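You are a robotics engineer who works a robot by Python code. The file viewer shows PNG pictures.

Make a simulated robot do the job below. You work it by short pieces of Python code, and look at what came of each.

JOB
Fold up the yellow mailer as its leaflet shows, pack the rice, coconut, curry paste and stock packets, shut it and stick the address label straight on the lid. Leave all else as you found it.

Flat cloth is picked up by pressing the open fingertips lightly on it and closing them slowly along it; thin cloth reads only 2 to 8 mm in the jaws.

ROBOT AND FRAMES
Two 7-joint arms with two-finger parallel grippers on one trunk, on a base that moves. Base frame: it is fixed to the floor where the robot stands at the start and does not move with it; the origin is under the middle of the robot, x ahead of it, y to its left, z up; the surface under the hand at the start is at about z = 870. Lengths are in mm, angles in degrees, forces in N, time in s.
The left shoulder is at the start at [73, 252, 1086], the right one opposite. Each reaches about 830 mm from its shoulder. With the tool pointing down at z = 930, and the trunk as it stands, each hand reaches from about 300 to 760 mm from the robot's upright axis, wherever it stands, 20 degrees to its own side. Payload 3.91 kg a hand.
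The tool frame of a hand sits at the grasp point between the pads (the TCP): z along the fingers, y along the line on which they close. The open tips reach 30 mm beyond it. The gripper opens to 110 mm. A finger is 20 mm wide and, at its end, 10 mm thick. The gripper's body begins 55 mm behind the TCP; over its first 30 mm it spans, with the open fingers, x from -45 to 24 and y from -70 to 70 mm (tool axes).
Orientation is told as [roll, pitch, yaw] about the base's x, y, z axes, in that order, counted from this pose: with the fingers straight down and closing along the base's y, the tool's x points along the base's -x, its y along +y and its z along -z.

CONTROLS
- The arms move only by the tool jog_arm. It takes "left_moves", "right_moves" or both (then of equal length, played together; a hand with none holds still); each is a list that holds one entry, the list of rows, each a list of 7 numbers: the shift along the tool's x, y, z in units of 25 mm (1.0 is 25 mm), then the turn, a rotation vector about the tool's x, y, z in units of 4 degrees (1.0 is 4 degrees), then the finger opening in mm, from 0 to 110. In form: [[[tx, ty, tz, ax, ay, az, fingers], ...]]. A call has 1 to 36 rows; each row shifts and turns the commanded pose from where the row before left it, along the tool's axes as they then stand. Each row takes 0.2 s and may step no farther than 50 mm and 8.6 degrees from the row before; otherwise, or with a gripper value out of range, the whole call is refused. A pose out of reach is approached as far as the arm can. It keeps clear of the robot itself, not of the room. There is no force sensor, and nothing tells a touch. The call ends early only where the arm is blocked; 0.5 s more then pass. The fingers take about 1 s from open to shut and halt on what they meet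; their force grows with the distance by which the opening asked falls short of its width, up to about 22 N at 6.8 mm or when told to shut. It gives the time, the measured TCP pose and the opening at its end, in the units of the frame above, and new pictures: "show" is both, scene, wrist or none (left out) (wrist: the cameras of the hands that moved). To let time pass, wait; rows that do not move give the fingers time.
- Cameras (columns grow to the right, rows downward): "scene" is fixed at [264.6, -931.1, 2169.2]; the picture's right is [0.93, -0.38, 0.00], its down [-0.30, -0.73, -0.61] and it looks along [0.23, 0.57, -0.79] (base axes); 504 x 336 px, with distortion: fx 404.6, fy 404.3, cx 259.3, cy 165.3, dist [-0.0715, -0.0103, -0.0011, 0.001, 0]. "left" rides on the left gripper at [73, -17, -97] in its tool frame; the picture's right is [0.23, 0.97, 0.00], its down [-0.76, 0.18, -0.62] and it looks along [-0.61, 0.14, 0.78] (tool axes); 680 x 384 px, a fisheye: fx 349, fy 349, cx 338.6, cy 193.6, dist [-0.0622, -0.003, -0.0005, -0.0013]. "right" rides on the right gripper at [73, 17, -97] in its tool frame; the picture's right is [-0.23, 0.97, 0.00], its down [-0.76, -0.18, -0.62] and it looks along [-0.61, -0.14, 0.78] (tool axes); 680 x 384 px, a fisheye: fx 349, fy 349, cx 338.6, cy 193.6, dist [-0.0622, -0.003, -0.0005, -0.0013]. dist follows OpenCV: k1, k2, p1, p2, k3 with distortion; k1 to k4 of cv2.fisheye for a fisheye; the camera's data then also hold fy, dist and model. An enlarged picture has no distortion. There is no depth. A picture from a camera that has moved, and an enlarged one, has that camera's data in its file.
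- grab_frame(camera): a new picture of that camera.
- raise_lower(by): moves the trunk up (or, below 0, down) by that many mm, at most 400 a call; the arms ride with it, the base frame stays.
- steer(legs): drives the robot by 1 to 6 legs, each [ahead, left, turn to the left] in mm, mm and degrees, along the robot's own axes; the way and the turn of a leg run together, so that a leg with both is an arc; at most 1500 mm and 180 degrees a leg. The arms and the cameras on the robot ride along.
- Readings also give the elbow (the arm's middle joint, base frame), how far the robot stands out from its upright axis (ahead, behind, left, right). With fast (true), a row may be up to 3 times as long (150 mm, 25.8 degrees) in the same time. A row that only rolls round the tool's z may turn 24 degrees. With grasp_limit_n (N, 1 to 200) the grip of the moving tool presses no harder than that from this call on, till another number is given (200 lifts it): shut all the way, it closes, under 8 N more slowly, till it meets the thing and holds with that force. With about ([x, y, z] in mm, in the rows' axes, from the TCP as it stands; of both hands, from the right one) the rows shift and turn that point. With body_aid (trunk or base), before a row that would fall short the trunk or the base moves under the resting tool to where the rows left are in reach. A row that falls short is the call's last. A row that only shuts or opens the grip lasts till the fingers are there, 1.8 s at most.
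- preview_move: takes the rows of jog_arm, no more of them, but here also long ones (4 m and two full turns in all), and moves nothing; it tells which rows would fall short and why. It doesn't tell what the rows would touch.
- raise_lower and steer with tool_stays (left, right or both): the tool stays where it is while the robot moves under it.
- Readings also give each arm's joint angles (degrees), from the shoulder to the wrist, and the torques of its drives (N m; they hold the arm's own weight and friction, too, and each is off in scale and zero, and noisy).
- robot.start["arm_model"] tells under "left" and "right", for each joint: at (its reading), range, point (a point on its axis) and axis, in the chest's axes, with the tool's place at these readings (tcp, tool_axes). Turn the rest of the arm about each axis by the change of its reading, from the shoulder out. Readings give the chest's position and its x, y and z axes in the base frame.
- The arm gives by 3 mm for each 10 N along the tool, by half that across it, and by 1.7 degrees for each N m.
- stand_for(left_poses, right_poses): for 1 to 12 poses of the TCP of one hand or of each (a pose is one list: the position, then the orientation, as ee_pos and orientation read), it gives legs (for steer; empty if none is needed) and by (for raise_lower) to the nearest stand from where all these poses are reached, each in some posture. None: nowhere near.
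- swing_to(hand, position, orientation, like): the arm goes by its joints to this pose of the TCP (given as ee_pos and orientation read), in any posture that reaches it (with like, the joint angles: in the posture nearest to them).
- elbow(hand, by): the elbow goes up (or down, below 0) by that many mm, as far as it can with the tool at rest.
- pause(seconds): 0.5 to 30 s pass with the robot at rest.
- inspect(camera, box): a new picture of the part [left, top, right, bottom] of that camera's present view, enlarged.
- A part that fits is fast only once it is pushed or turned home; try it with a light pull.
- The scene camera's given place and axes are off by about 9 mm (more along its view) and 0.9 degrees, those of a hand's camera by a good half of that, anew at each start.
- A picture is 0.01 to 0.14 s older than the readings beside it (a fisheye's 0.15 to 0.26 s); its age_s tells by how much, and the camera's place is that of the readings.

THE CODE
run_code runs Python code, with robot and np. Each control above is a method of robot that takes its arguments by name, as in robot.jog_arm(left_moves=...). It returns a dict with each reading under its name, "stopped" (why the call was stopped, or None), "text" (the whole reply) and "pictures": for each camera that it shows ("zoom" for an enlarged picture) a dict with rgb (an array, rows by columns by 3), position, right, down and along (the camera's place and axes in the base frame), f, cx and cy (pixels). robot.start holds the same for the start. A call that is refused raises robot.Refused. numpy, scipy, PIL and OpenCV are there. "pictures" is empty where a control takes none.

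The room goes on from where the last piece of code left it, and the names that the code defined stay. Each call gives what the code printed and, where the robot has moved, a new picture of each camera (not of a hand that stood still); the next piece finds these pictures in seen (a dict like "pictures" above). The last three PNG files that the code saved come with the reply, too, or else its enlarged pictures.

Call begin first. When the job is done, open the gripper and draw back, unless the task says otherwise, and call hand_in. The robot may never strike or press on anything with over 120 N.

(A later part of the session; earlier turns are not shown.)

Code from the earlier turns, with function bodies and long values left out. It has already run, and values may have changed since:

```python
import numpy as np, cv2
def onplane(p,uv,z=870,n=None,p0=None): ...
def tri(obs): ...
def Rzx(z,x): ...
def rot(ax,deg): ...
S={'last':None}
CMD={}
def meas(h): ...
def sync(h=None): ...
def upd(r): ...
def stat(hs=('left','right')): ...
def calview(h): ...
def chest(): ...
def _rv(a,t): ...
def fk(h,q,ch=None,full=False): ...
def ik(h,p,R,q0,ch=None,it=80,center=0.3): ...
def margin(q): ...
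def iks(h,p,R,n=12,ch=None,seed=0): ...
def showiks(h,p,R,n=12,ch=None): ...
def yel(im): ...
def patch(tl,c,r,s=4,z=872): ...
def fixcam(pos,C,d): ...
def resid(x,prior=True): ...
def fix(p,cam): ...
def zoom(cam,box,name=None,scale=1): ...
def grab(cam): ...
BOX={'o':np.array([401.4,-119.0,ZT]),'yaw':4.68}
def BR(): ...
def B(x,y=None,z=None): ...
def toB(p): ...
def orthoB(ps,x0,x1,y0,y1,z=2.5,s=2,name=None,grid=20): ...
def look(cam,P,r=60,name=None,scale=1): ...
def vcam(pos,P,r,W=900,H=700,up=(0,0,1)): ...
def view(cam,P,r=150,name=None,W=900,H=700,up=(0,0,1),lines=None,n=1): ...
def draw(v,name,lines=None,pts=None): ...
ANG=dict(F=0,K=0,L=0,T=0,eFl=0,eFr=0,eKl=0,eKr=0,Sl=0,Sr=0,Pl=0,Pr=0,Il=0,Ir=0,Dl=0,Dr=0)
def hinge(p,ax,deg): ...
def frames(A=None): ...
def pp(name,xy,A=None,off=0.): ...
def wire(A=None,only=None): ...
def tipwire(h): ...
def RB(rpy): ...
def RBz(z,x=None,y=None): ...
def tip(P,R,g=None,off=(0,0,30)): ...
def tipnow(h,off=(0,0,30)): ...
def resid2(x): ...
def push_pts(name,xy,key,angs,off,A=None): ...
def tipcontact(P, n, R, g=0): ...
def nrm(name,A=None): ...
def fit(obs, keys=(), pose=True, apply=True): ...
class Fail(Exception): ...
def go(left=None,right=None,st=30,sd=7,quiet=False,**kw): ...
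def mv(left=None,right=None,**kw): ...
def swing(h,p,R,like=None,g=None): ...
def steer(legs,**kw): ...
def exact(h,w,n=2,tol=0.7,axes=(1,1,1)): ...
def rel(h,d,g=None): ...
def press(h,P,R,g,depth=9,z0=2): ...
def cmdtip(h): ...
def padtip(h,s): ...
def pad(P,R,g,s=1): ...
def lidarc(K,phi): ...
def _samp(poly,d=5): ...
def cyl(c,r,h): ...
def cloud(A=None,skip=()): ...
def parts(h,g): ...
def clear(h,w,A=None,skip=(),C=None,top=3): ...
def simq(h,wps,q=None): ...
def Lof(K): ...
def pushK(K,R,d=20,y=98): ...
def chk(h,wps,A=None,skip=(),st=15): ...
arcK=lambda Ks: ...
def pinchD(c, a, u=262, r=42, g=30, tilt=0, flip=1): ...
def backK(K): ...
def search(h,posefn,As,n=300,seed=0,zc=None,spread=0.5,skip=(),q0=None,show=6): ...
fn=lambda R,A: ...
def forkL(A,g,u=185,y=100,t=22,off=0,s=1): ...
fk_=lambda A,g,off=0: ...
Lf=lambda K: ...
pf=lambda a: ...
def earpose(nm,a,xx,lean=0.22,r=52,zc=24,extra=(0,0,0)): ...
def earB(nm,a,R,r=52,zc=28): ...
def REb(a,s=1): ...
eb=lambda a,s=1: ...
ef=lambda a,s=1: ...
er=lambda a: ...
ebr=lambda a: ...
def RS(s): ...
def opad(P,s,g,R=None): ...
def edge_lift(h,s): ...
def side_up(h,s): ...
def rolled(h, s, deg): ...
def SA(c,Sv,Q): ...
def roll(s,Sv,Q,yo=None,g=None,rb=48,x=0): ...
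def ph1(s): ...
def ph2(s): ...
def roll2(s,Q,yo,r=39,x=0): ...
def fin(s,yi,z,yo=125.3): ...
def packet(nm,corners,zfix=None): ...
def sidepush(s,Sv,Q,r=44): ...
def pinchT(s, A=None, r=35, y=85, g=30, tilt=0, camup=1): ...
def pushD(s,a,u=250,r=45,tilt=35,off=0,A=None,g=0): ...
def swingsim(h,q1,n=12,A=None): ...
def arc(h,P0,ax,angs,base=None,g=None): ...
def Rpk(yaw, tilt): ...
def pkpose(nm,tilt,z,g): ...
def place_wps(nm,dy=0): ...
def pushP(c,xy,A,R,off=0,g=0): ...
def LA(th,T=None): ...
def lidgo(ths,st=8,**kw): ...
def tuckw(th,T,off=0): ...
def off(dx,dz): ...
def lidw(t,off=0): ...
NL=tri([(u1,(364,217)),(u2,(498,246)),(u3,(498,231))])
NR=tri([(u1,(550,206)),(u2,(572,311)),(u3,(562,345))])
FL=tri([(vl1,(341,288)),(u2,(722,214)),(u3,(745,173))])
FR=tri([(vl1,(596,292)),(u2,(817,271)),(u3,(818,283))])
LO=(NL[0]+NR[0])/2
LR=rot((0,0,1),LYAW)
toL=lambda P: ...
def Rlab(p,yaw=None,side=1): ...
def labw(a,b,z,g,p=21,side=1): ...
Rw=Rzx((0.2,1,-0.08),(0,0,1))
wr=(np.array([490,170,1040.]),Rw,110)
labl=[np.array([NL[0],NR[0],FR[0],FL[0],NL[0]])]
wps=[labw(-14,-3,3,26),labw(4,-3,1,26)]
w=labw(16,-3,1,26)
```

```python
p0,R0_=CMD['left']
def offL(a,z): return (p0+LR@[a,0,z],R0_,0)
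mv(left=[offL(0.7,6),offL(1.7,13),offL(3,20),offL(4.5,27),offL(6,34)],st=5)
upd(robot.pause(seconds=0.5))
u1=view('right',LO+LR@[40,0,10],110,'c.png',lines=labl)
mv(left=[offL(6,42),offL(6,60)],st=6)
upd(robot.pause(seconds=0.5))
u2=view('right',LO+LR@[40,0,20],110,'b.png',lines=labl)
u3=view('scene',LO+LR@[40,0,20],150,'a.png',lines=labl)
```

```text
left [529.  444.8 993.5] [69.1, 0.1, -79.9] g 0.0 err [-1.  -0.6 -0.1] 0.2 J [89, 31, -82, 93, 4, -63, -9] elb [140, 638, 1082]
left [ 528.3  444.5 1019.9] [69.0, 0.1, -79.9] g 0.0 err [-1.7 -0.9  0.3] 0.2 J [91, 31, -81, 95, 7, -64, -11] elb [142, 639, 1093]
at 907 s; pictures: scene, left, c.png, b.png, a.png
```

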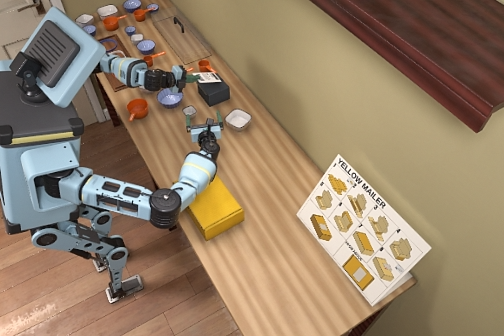

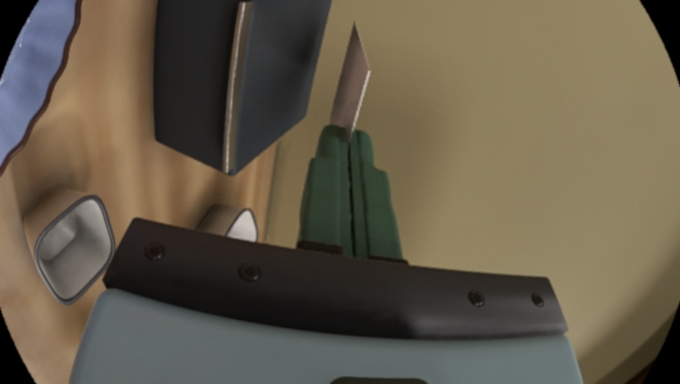

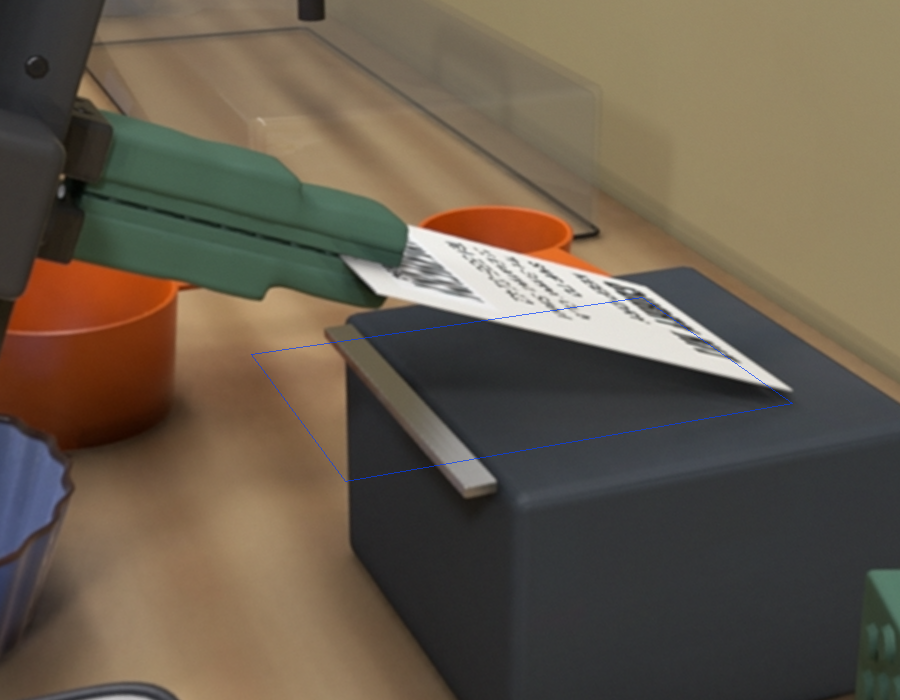

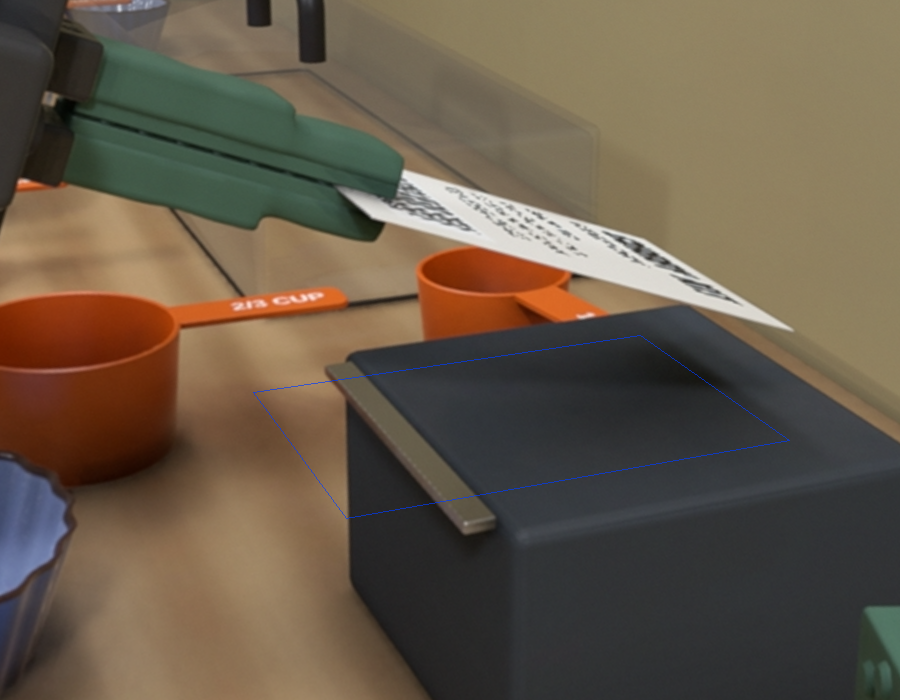

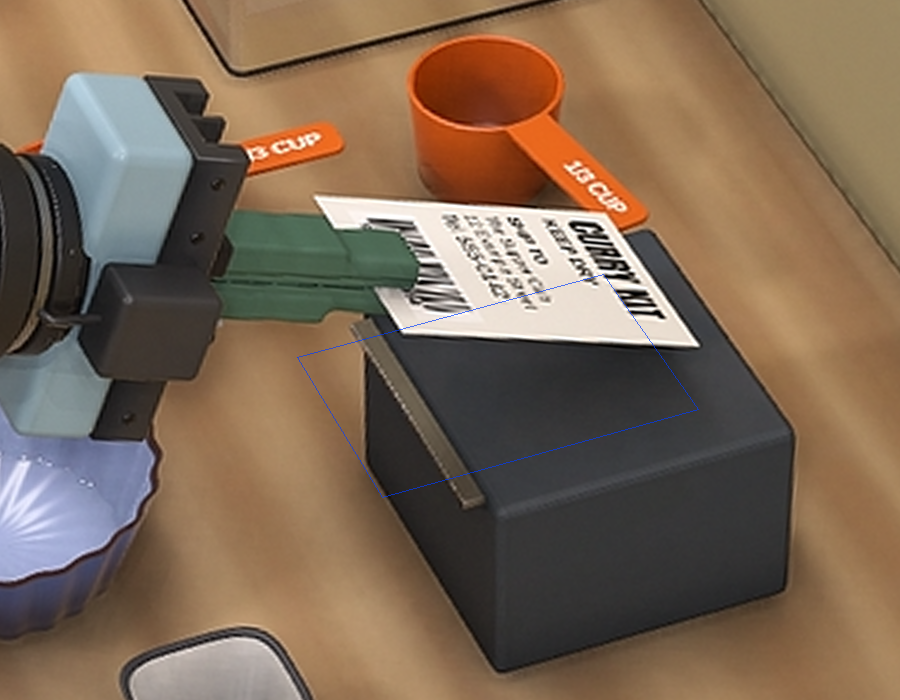

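```python
pL,RL=meas('left')
def inhand(v,uv,p=None,R=None):
    p=pL if p is None else p; R=RL if R is None else R
    return (onplane(v,uv,n=R[:,1],p0=p)-p)@R
Cs=np.array([inhand(u3,uv) for uv in ((314,195),(604,211),(699,346),(402,334))]); print(np.round(Cs,1))
print(np.round([(tri([(u3,a),(u2,b)])[0]-pL)@RL for a,b in (((699,346),(795,331)),((402,334),(370,217)),((604,211),(641,236)))],1))
mv(left=[(CMD['left'][0]+LR@[-70,0,60],Rlab(12),0)],right=[(np.array([400,60,1120.]),Rw,60)])
tgt=B((-565,-115,0)); cur=np.array(S['last']['robot x, y, heading']); dd=rot((0,0,1),-cur[2])@np.r_[tgt[:2]-cur[:2],0]; print(tgt,dd)
steer([[float(dd[0]),float(dd[1]),float(BOX['yaw']-cur[2])]]); upd(robot.pause(seconds=0.5)); sync(); stat()
```

```text
[[ 41.3   0.   15.2]
 [ 41.3   0.  128.7]
 [-36.    0.  128.2]
 [-36.2  -0.   14.1]]
[[-35.7  -0.1 128.2]
 [-36.4   0.1  13.8]
 [ 40.6   0.6 127.6]]
left [ 460.9  434.6 1078.7] [77.9, -0.1, -79.9] g 0.0 err [-0.1  1.3 -0.9] 0.2 J [92, 38, -80, 114, -1, -76, -8] elb [122, 667, 1105]
right [ 398.3   58.8 1123.2] [1.2, 85.5, -100.5] g 59.9 err [-1.7 -1.2  3.2] 0.4 J [105, 75, -92, 115, -2, 28, -96] elb [140, -342, 1174]
[-127.89 -337.62  870.7 ] [-104.52 -518.19    0.  ]
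base [-125.6, -352.3, 11.2] chest [-97.5, -344.3, 1198.0] tips [ 75.77  18.61 201.61] [ -67.93 -314.11  249.49]
left [ 447.2  -90.9 1078.6] [77.9, -0.1, -78.8] g 0.0 err [0. 0. 0.] 0.0 J [92, 38, -80, 114, -1, -76, -8] elb [100, 133, 1102]
right [ 392.3 -468.5 1122.6] [1.3, 85.4, -99.2] g 59.9 err [0. 0. 0.] 0.0 J [105, 75, -92, 114, -2, 28, -96] elb [146, -874, 1175]
at 915 s; pictures: scene, right, left
```

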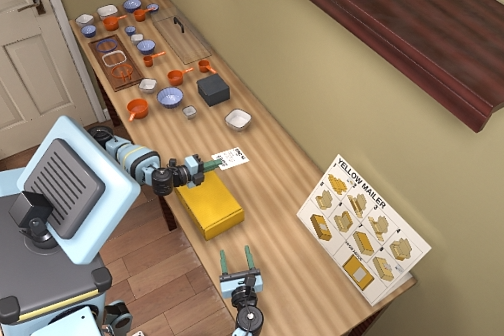

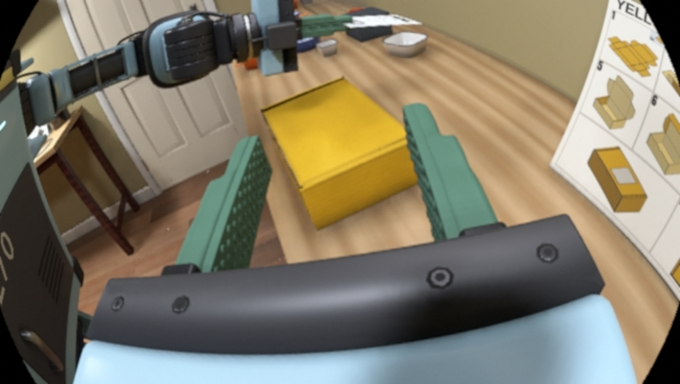

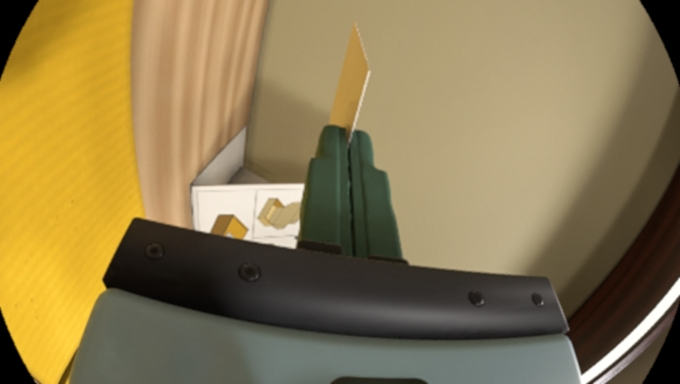

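```python
ANG.update(LA(-0.6,89))
s1=view('scene',B((0,0,60)),160,'c.png',n=2,W=1000,H=900)
r1=view('right',B((0,-20,60)),160,'a.png',n=2)
draw(s1,'b.png',wire(only=['Sl','Sr','F','L']))
```

```text
at 915 s; pictures: c.png, a.png, b.png
```

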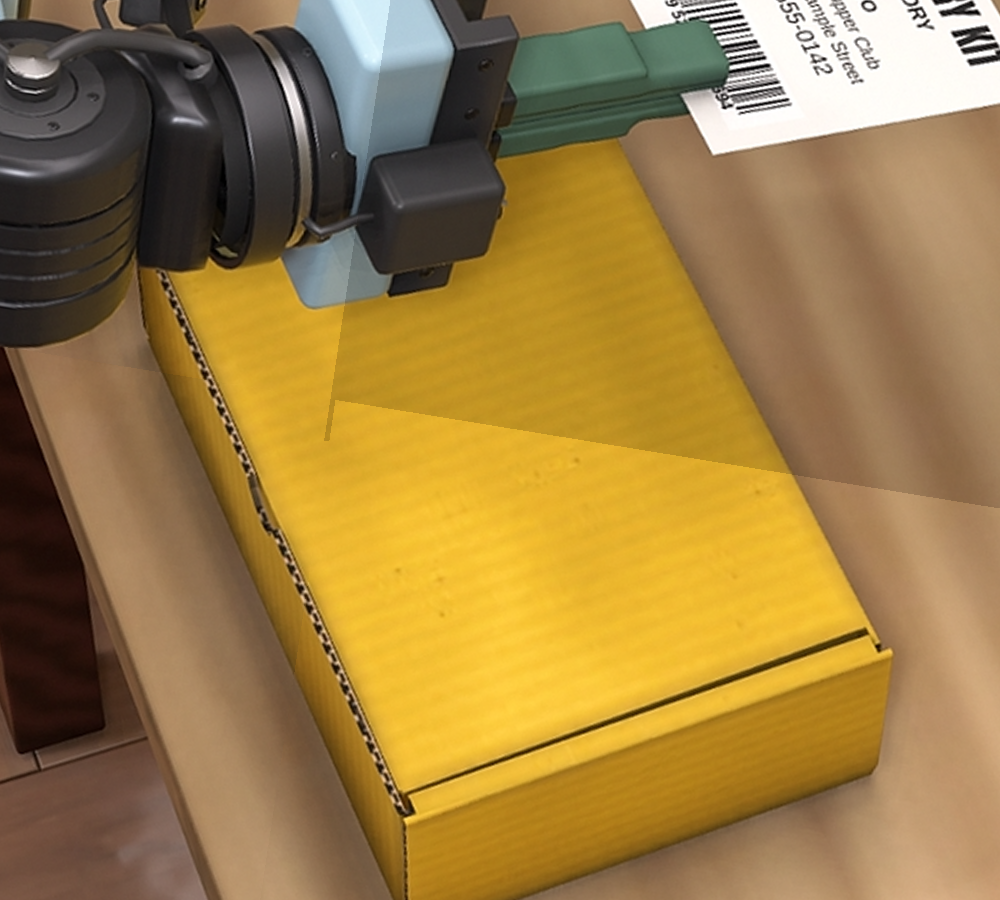

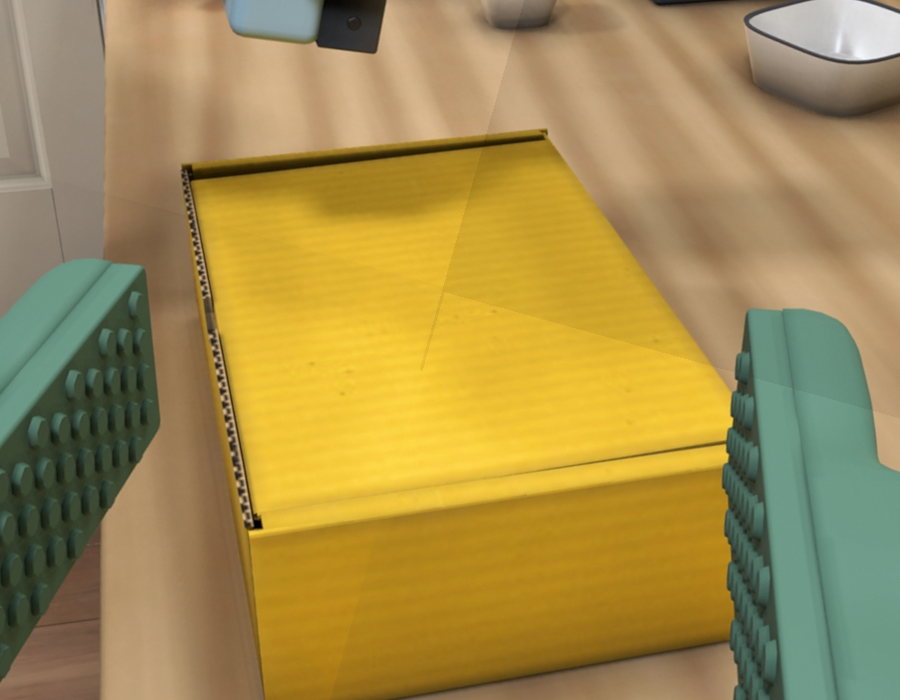

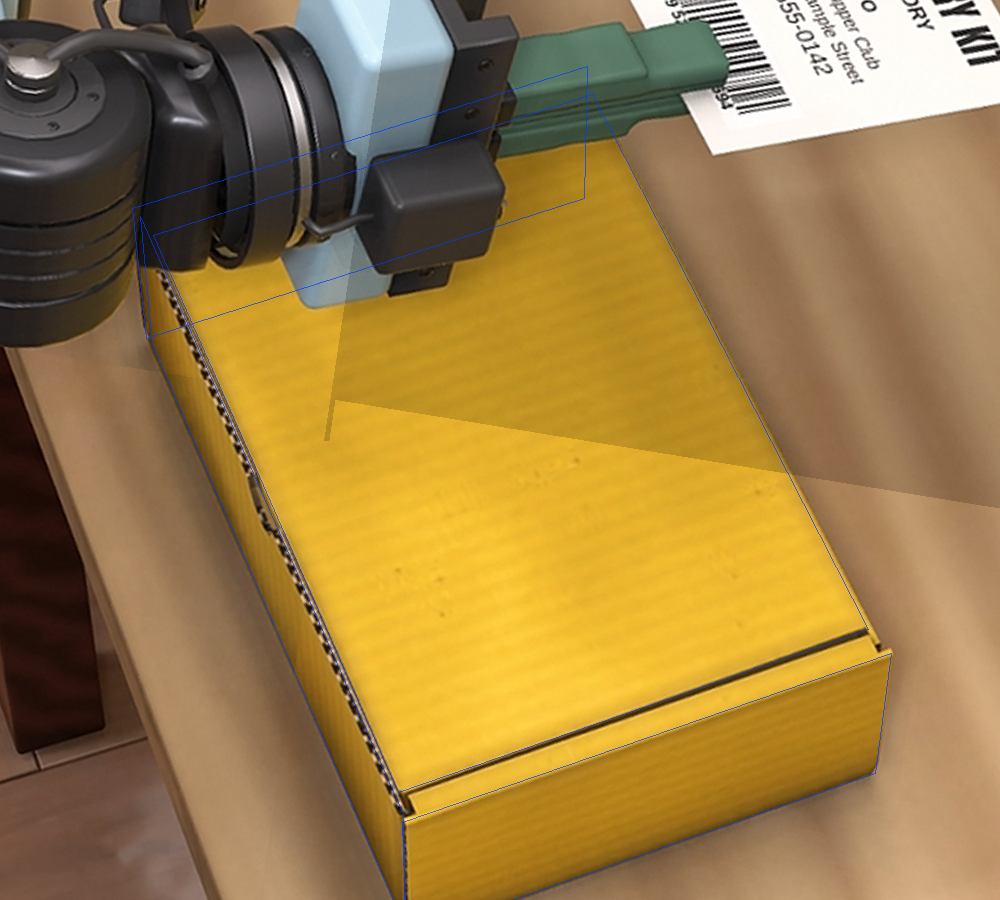

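```python
tray=[(s1,(404,817),'Sr',(-80.5,-197)),(s1,(891,651),'Sr',(80.5,-197)),(s1,(874,773),'Sr',(80.5,-123.5),-1.2),(s1,(148,337),'Sl',(-80.5,123.5),-1.2),
 (r1,(181,165),'Sl',(-80.5,197)),(r1,(548,129),'Sl',(80.5,197)),(r1,(248,532),'Sr',(-80.5,-197))]
fit(tray,keys=[])
LC=np.array([(41.1,0,14.5),(41.1,0,128.4),(-36,0,128.2),(-36.2,0,14.2)])
ZL=75.0
def labpose(h,tilt=8.4,dx=0,dy=0,dyaw=0):
    R=Rlab(tilt,yaw=BOX['yaw']+dyaw); far=B((57.0+dx,-20+dy,ZL+h)); return (far-R@np.array([2.5,0,128.3]),R,0)
def labnow():
    p,R=meas('left'); return LC@R.T+p
Rp=RBz((0.30,0.64,-0.70),x=(0,0,1))
def pinw(x,y,z,R=None):
    R=Rp if R is None else R
    q=(BR().T@R)@np.array([-10,0,30.]); return (B(np.array([x,y,z])-q),R,0)
wl=labpose(25); wr=pinw(50,-75,125)
print(np.round(toB(labpose(0)[0]+labpose(0)[1]@[0,0,30]),1),clear('left',labpose(0)),clear('right',pinw(45,-20,77)))
wpl=[(labpose(110)[0],wl[1],0),wl]; wpr=[(pinw(10,-200,190)[0],Rp,0),wr]
chk('left',wpl); chk('right',wpr)
mv(left=wpl,st=20); exact('left',wl); mv(right=wpr)
upd(robot.pause(seconds=0.5))
tg=[B(np.array([(57,18.5,ZL),(57,-58.5,ZL),(-57,-58.5,ZL),(-57,18.5,ZL),(57,18.5,ZL)]))]
ln=labnow(); L5=[np.r_[ln,ln[:1]]]
r1=view('right',B((0,-20,75)),160,'a.png',n=1,lines=L5+wire(only=['Sl','Sr','F','L']),up=BR()@[0,1,0.3])
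s1=view('scene',B((0,0,70)),160,'c.png',n=1,W=1000,H=900,lines=L5+tg)
```

```text
pose [ 403.66 -116.85  870.7 ] 11.21 d [-1.53  1.06  0.32] {} res [0.9 0.6 0.2 1.5 0.7 0.3 0.7]
[-40.2 -22.5  89.4] [(5.6, 'tip-', 'L'), (11.4, 'tip-', 'F'), (5.9, 'fin-', 'F'), (6.4, 'fin-', 'L'), (6.9, 'fin-', 'T')] [(2.0, 'tip+', 'L'), (2.0, 'tip-', 'L'), (22.0, 'fin+', 'L'), (22.1, 'fin-', 'L'), (36.1, 'fin+', 'K')]
chk left 15 [(30.4, 'tip-', 'L', 14), (30.7, 'fin-', 'F', 14), (31.1, 'fin-', 'L', 14), (31.6, 'fin-', 'T', 14), (34.7, 'tip-', 'F', 14), (44.7, 'fin+', 'F', 14)]
chk right 21 [(49.8, 'tip+', 'L', 20), (49.9, 'tip-', 'L', 20), (68.6, 'tip+', 'Ir', 17), (68.6, 'tip+', 'Pr', 17), (69.9, 'fin+', 'L', 20), (70.1, 'fin-', 'L', 20)]
left [ 340.2 -152.3  988.5] [81.7, 0.1, -79.1] g 0.0 err [ 0.8  0.2 -0.9] 0.3 J [80, 34, -93, 126, -24, -93, 1] elb [86, 113, 1038]
left tip [-40.2  -24.28 115.67] err [ 0.35 -1.58  1.26]
right [ 463.5 -193.4 1024. ] [0.1, 45.3, -103.9] g 0.0 err [-0.4  1.2  0.1] 0.1 J [132, 10, -130, 79, -32, 19, -34] elb [287, -563, 1291]
at 922 s; pictures: scene, right, left, a.png, c.png
```

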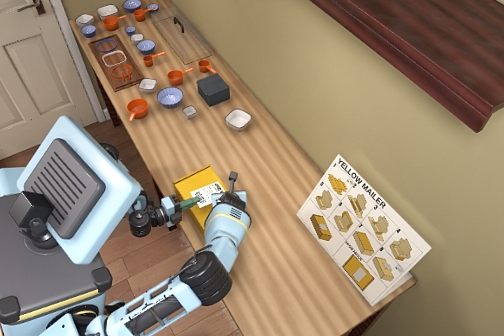

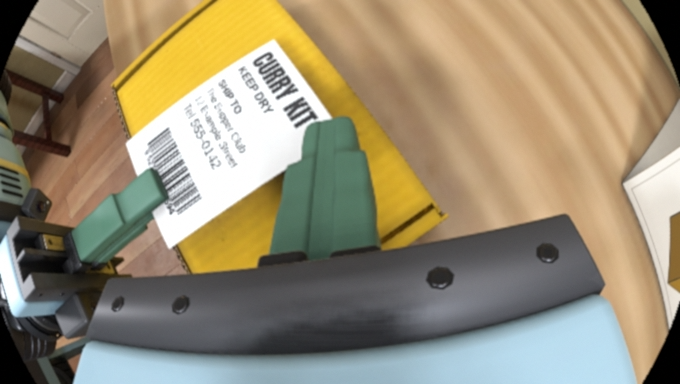

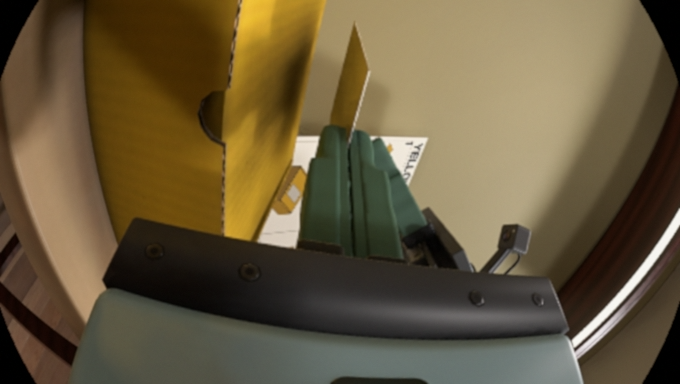

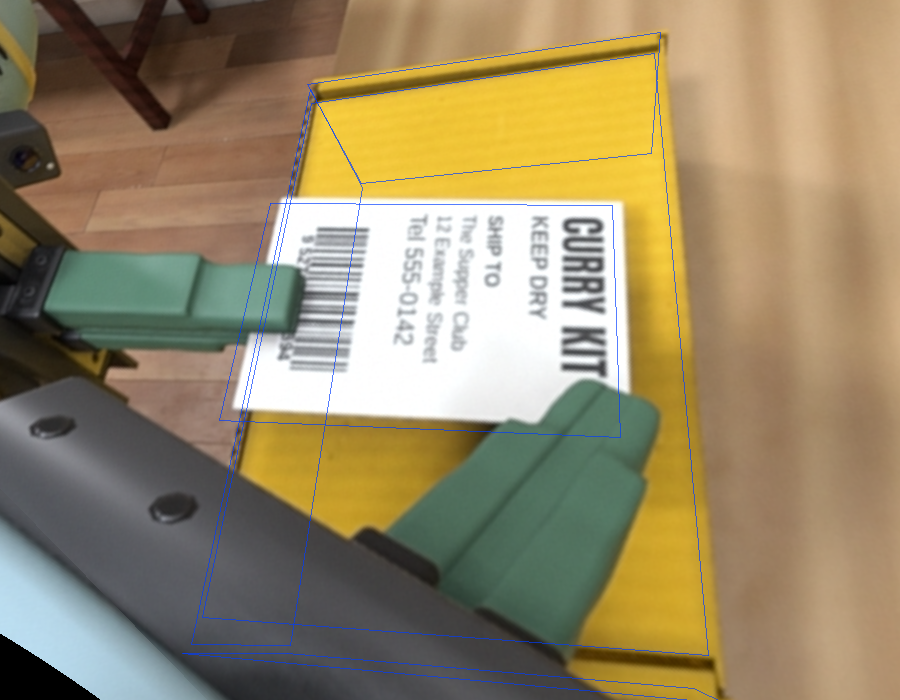

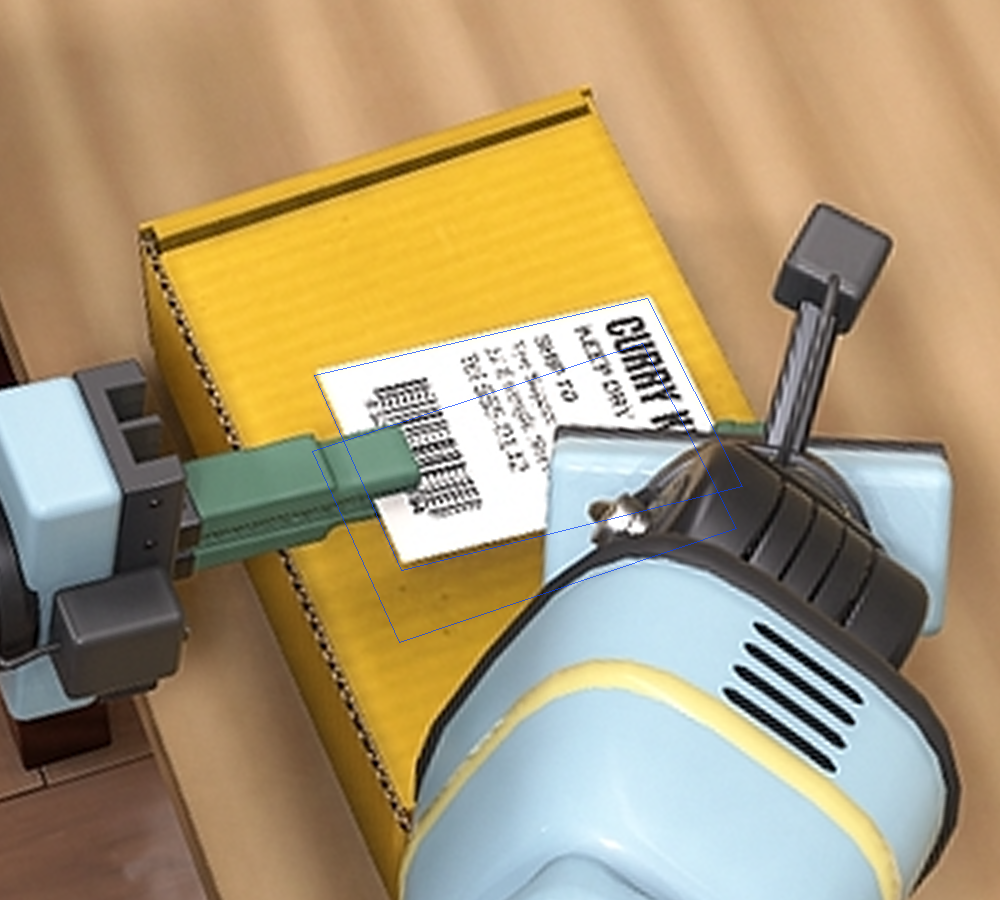

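```python
mv(right=[pinw(60,-150,160)])
wl=labpose(6); mv(left=[rel('left',[0,1,-17])],st=6); exact('left',wl)
upd(robot.pause(seconds=0.5))
ln=labnow(); L5=[np.r_[ln,ln[:1]]]; print(np.round([toB(p) for p in ln],1))
r1=view('right',B((0,0,75)),150,'a.png',n=1,W=1000,H=1000,up=BR()@[0,1,0.3])
s1=view('scene',B((0,0,70)),150,'c.png',n=1,W=1000,H=900)
l1=view('left',B((10,-20,80)),90,'b.png',lines=L5+tg)
```

```text
right [ 489.8 -265.9 1059.6] [0.1, 45.3, -103.9] g 0.0 err [1.6 0.3 0.7] 0.1 J [134, 21, -128, 82, -32, 26, -40] elb [284, -628, 1298]
left [ 338.8 -153.1  972.3] [81.7, 0.1, -79.0] g 0.0 err [ 0.  -1.1 -0.2] 0.3 J [78, 34, -94, 124, -27, -92, 3] elb [85, 112, 1028]
left tip [-39.93 -22.4   94.17] err [ 0.25  0.32 -1.24]
[[-54.9  18.8  96.3]
 [ 57.8  18.2  79.9]
 [ 57.1 -58.9  79.9]
 [-55.7 -58.5  96.4]]
at 926 s; pictures: scene, right, left, a.png, c.png, b.png
```

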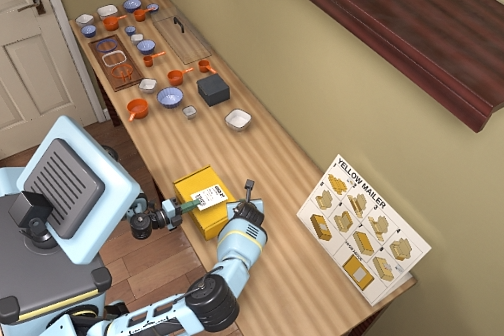

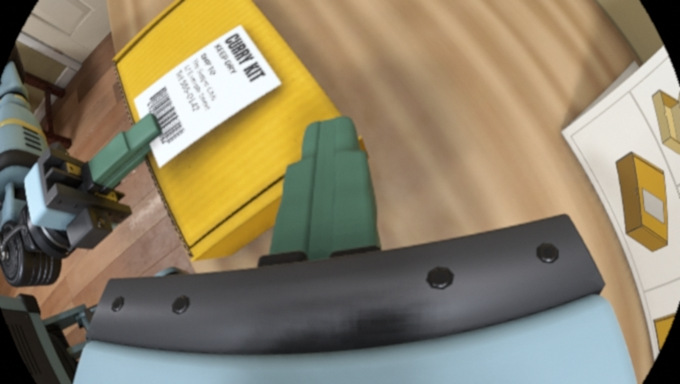

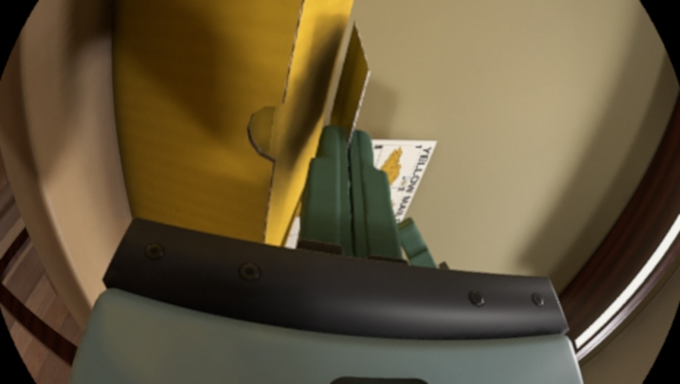

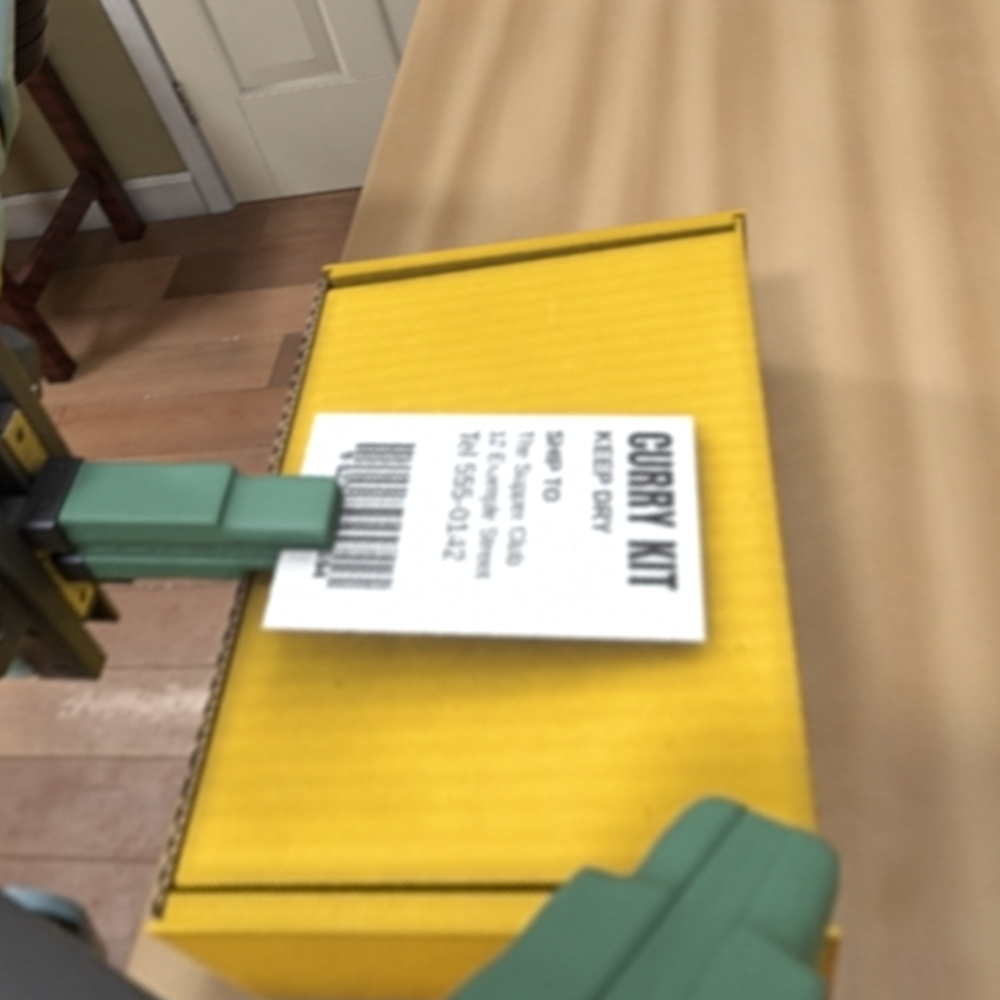

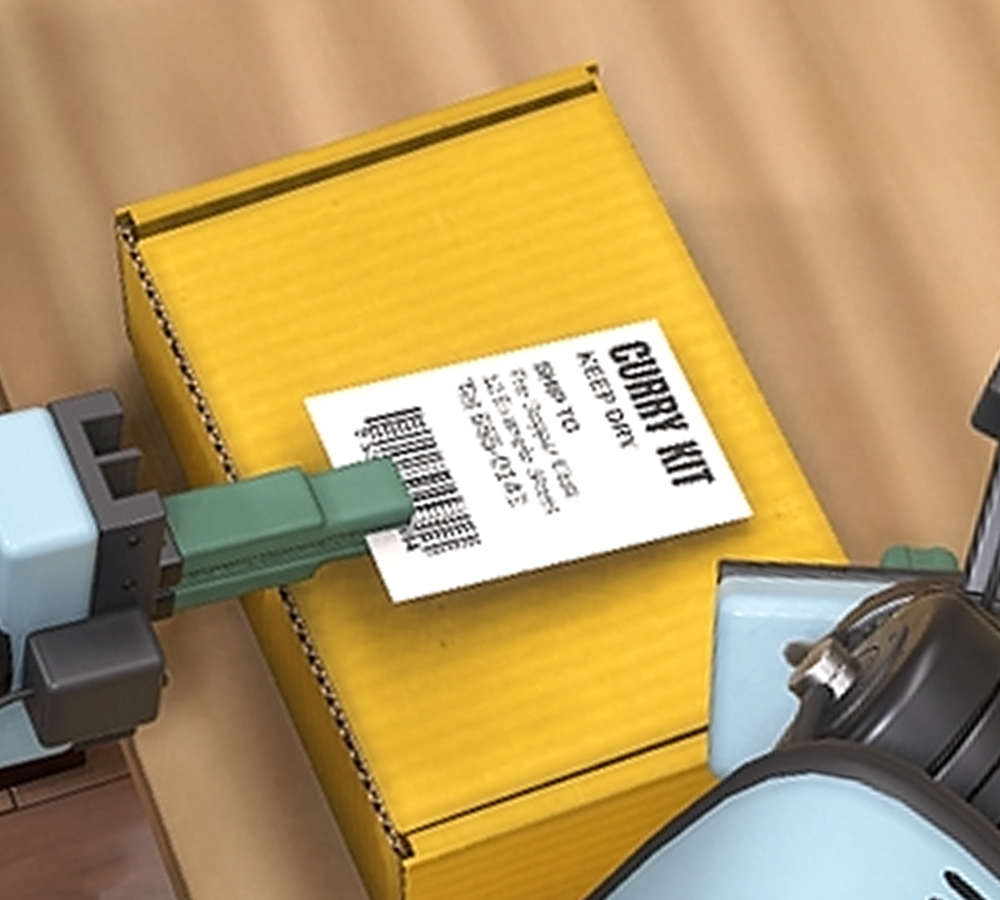

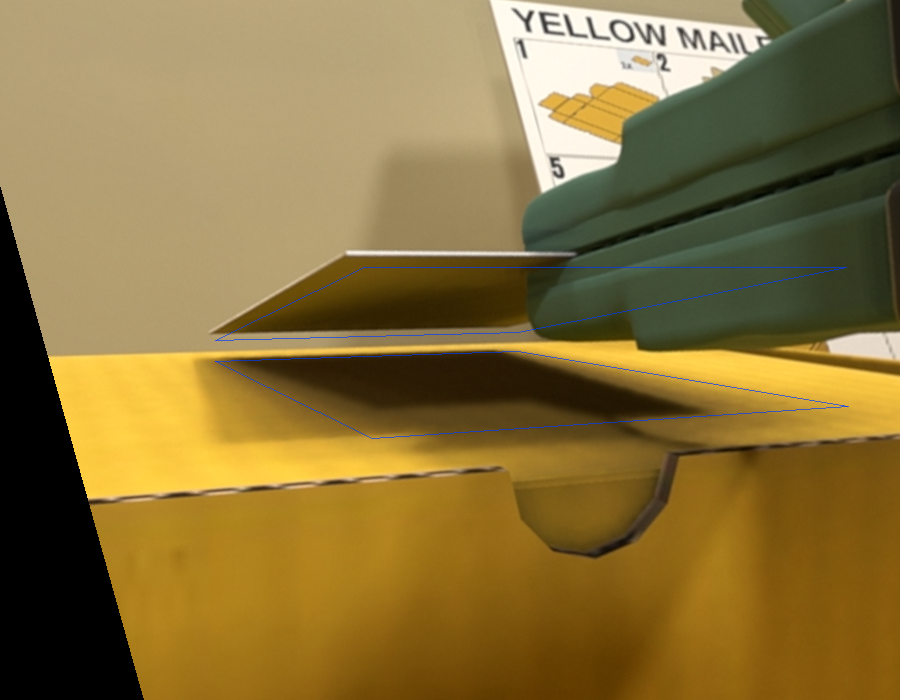

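```python
def relmeas(v,boxuv,boxxy,labuv,labz):
    P=np.array([toB(onplane(v,uv,870.7+75.0))[:2] for uv in boxuv]); Q=np.array(boxxy,float)
    a=P-P.mean(0); b=Q-Q.mean(0); ang=np.arctan2((a[:,0]*b[:,1]-a[:,1]*b[:,0]).sum(),(a*b).sum()); sc=np.sqrt((b*b).sum()/(a*a).sum())
    M=sc*np.array([[np.cos(ang),-np.sin(ang)],[np.sin(ang),np.cos(ang)]]); f=lambda X:(X-P.mean(0))@M.T+Q.mean(0)
    L=f(np.array([toB(onplane(v,uv,870.7+z))[:2] for uv,z in zip(labuv,labz)]))
    print('box res',np.round(f(P)-Q,1).tolist(),'rot',round(np.degrees(ang),2),'scale',round(sc,3))
    yl=np.degrees(np.arctan2(*(L[1]+L[2]-L[0]-L[3])[::-1])); ys=np.degrees(np.arctan2(*(L[0]+L[1]-L[2]-L[3])[::-1]))-90
    print('label',np.round(L,1).tolist(),'centre',np.round(L.mean(0),1),'yaw long',round(yl,2),'short',round(ys,2))
ru=[(317,412),(695,415),(706,641),(262,628)]; su=[(303,399),(656,319),(753,515),(393,603)]
Tz=[tri([(r1,a),(s1,b)]) for a,b in zip(ru,su)]; print([np.round(toB(t[0]),1) for t in Tz],[np.round(t[1],1) for t in Tz])
zz=[98,81.5,81.5,98]
relmeas(r1,[(323,266),(745,211),(149,928),(840,930)],[(-80.5,124.5),(80.5,124.5),(-80.5,-124.5),(80.5,-124.5)],ru,zz)
relmeas(s1,[(115,215),(596,63),(404,862)],[(-80.5,124.5),(80.5,124.5),(-80.5,-124.5)],su,zz)
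```

```text
[array([-54.1,  21.4,  98.1]), array([59. , 20.1, 81.6]), array([ 57.9, -55.9,  81. ]), array([-55.2, -54.8,  97.7])] [array([0.5, 0.5]), array([0.4, 0.4]), array([0.2, 0.2]), array([0.4, 0.4])]
box res [[-0.8, 0.8], [0.3, -1.3], [0.2, -0.1], [0.3, 0.5]] rot 0.11 scale 1.007
label [[-55.6, 22.0], [58.4, 20.5], [57.3, -56.5], [-56.5, -55.4]] centre [  0.9 -17.4] yaw long -0.66 short -0.73
box res [[-0.6, -0.3], [0.6, -0.0], [0.0, 0.4]] rot 0.06 scale 1.01
label [[-56.0, 21.9], [58.1, 20.8], [57.2, -56.0], [-56.9, -55.2]] centre [  0.6 -17.1] yaw long -0.49 short -0.67
at 926 s; pictures: none, as the robot has not moved
```

```python
pm,Rm=meas('left'); c=labnow().mean(0); Q=rot((0,0,1),0.6)
wt=(c+Q@(pm-c)+BR()@[-0.6,-2.7,-2.5],Q@Rm,0)
pc,Rc=CMD['left']; mv(left=[(c+Q@(pc-c)+BR()@[-0.6,-2.7,-2.5],Q@Rc,0)]); exact('left',wt)
wt2=(wt[0]+[0,0,-3.3],wt[1],0)
mv(left=[rel('left',[0,0,-3.0])],st=3)
upd(robot.pause(seconds=0.5))
ln=labnow(); print(np.round([toB(p) for p in ln],1))
r1=view('right',B((0,0,75)),150,'a.png',n=1,W=1000,H=1000,up=BR()@[0,1,0.3])
s1=view('scene',B((0,0,70)),150,'c.png',n=1,W=1000,H=900)
l1=view('left',B((10,-20,80)),70,'b.png')
```

```text
left [ 339.3 -154.4  966.7] [81.6, 0.0, -78.3] g 0.0 err [ 0.2  0.5 -1.2] 0.1 J [77, 33, -94, 123, -27, -93, 3] elb [84, 107, 1024]
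left tip [-40.22 -27.24  92.12] err [ 0.49 -1.51  0.6 ]
left [ 340.4 -156.9  962.6] [81.9, 0.0, -78.7] g 0.0 err [ 0.  -0.4 -0.2] 0.3 J [77, 32, -94, 122, -28, -92, 3] elb [83, 104, 1021]
[[-55.5  14.2  89.8]
 [ 57.2  14.4  73.7]
 [ 57.2 -62.7  73.7]
 [-55.7 -63.1  89.8]]
at 930 s; pictures: scene, left, a.png, c.png, b.png
```

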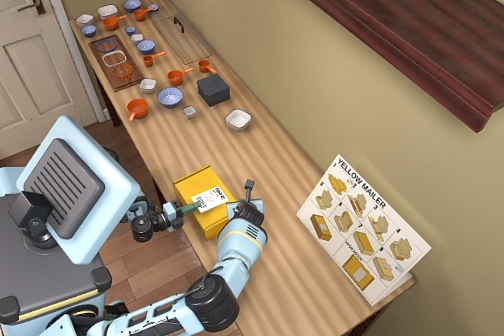

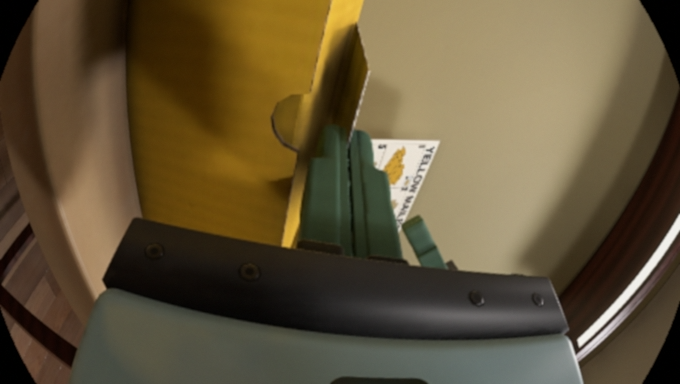

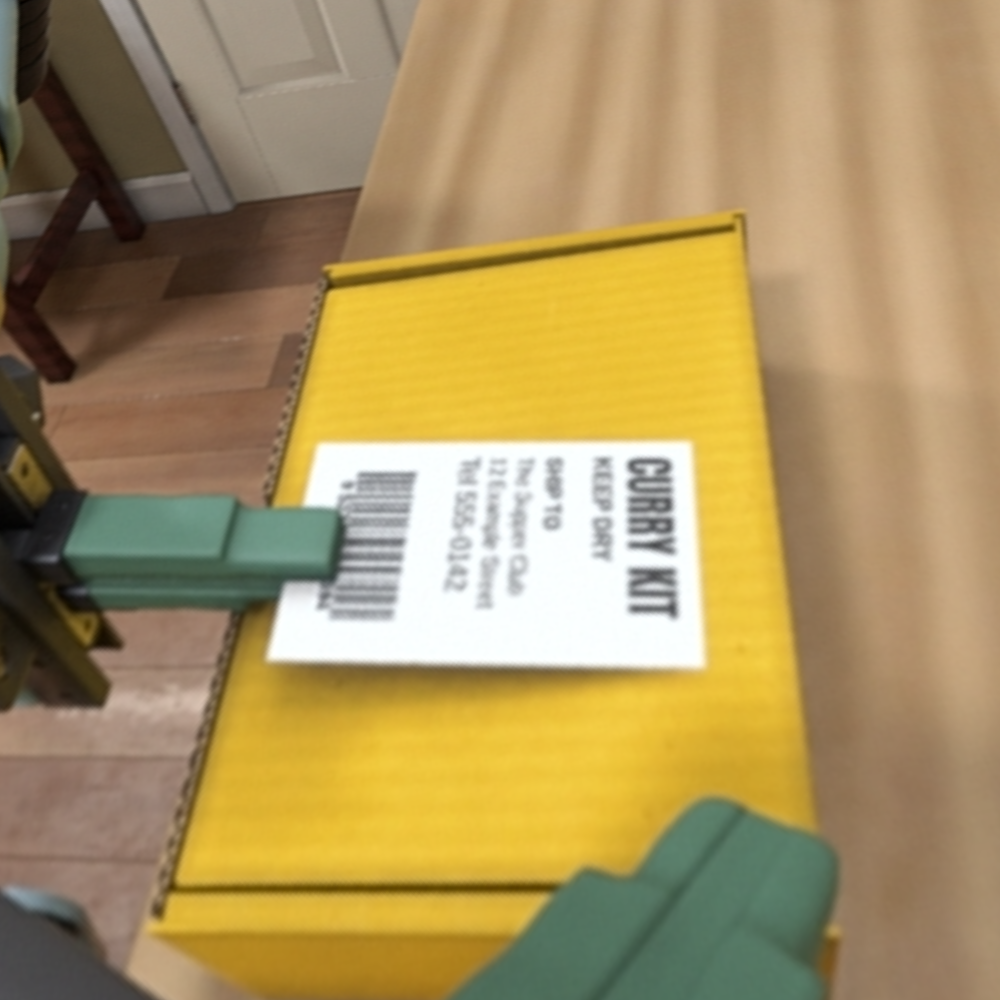

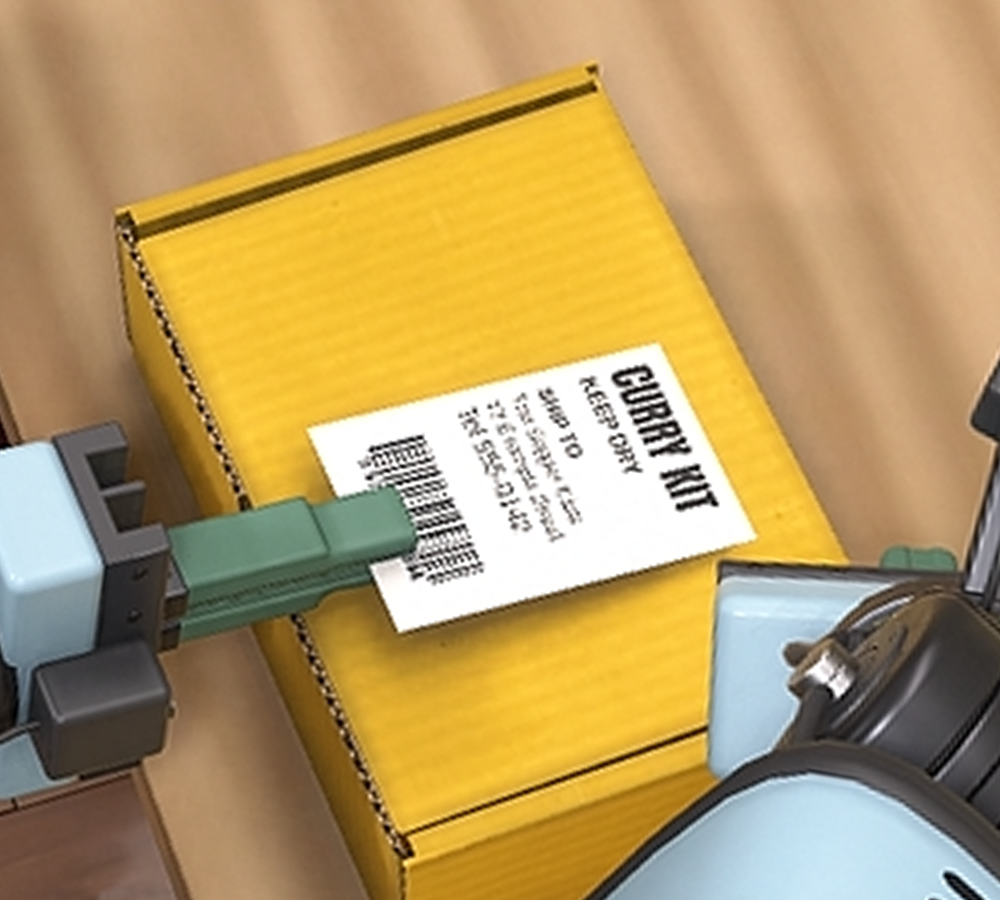

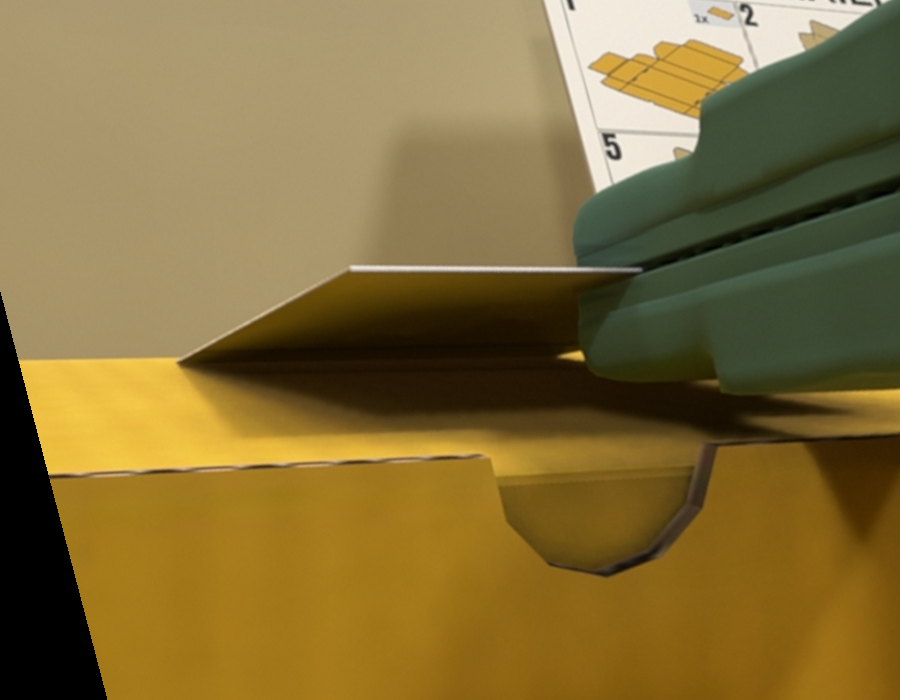

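```python
ru=[(319,442),(692,441),(706,668),(267,660)]; su=[(307,427),(661,343),(757,539),(398,633)]
Tz=[tri([(r1,a),(s1,b)]) for a,b in zip(ru,su)]; print([np.round(toB(t[0]),1) for t in Tz])
zz=[91.5,75.7,75.7,91.5]
relmeas(r1,[(323,266),(745,211),(149,928),(840,930)],[(-80.5,124.5),(80.5,124.5),(-80.5,-124.5),(80.5,-124.5)],ru,zz)
relmeas(s1,[(115,215),(596,63),(404,862)],[(-80.5,124.5),(80.5,124.5),(-80.5,-124.5)],su,zz)
```

```text
[array([-55.1,  16.1,  90.8]), array([57.7, 13. , 78.5]), array([ 57.3, -60.6,  75.4]), array([-55.9, -60.1,  89.9])]
box res [[-0.8, 0.8], [0.3, -1.3], [0.2, -0.1], [0.3, 0.5]] rot 0.11 scale 1.006
label [[-56.2, 15.4], [56.9, 15.5], [56.7, -60.9], [-56.5, -61.3]] centre [  0.2 -22.8] yaw long 0.12 short -0.19
box res [[-0.6, -0.3], [0.6, -0.0], [0.0, 0.4]] rot 0.06 scale 1.01
label [[-57.0, 16.2], [57.8, 15.7], [56.7, -60.8], [-57.8, -61.4]] centre [ -0.1 -22.6] yaw long -0.0 short -0.72
at 930 s; pictures: none, as the robot has not moved
```

```python
mv(left=[rel('left',[0,2.6,0.8])],st=3); upd(robot.pause(seconds=0.5))
ln=labnow(); print(np.round([toB(p) for p in ln],1))
s1=view('scene',B((0,0,70)),150,'c.png',n=1,W=1000,H=900)
mv(right=[pinw(48,-60,115),pinw(46,-20,92)],st=20); exact('right',pinw(46,-20,88))
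upd(robot.pause(seconds=0.5))
r1=view('right',B((30,-20,75)),90,'a.png',up=BR()@[0,1,0.3],lines=tg)
l1=view('left',B((30,-20,80)),70,'b.png')
```

```text
left [ 339.4 -155.4  963.7] [81.8, 0.0, -78.9] g 0.0 err [-0.5 -1.5  0.1] 0.4 J [77, 33, -94, 123, -28, -92, 3] elb [80, 108, 1024]
[[-56.1  15.8  90.9]
 [ 56.6  15.5  74.7]
 [ 56.3 -61.6  74.7]
 [-56.5 -61.5  91. ]]
right [ 445.3 -140.8  991.1] [0.2, 45.2, -103.8] g 0.0 err [-3.9  0.6  0.2] 0.2 J [129, 1, -133, 74, -29, 15, -33] elb [282, -510, 1273]
right tip [ 46.55 -12.15  94.9 ] err [-2.74  0.99 -0.22]
at 935 s; pictures: scene, right, c.png, a.png, b.png
```

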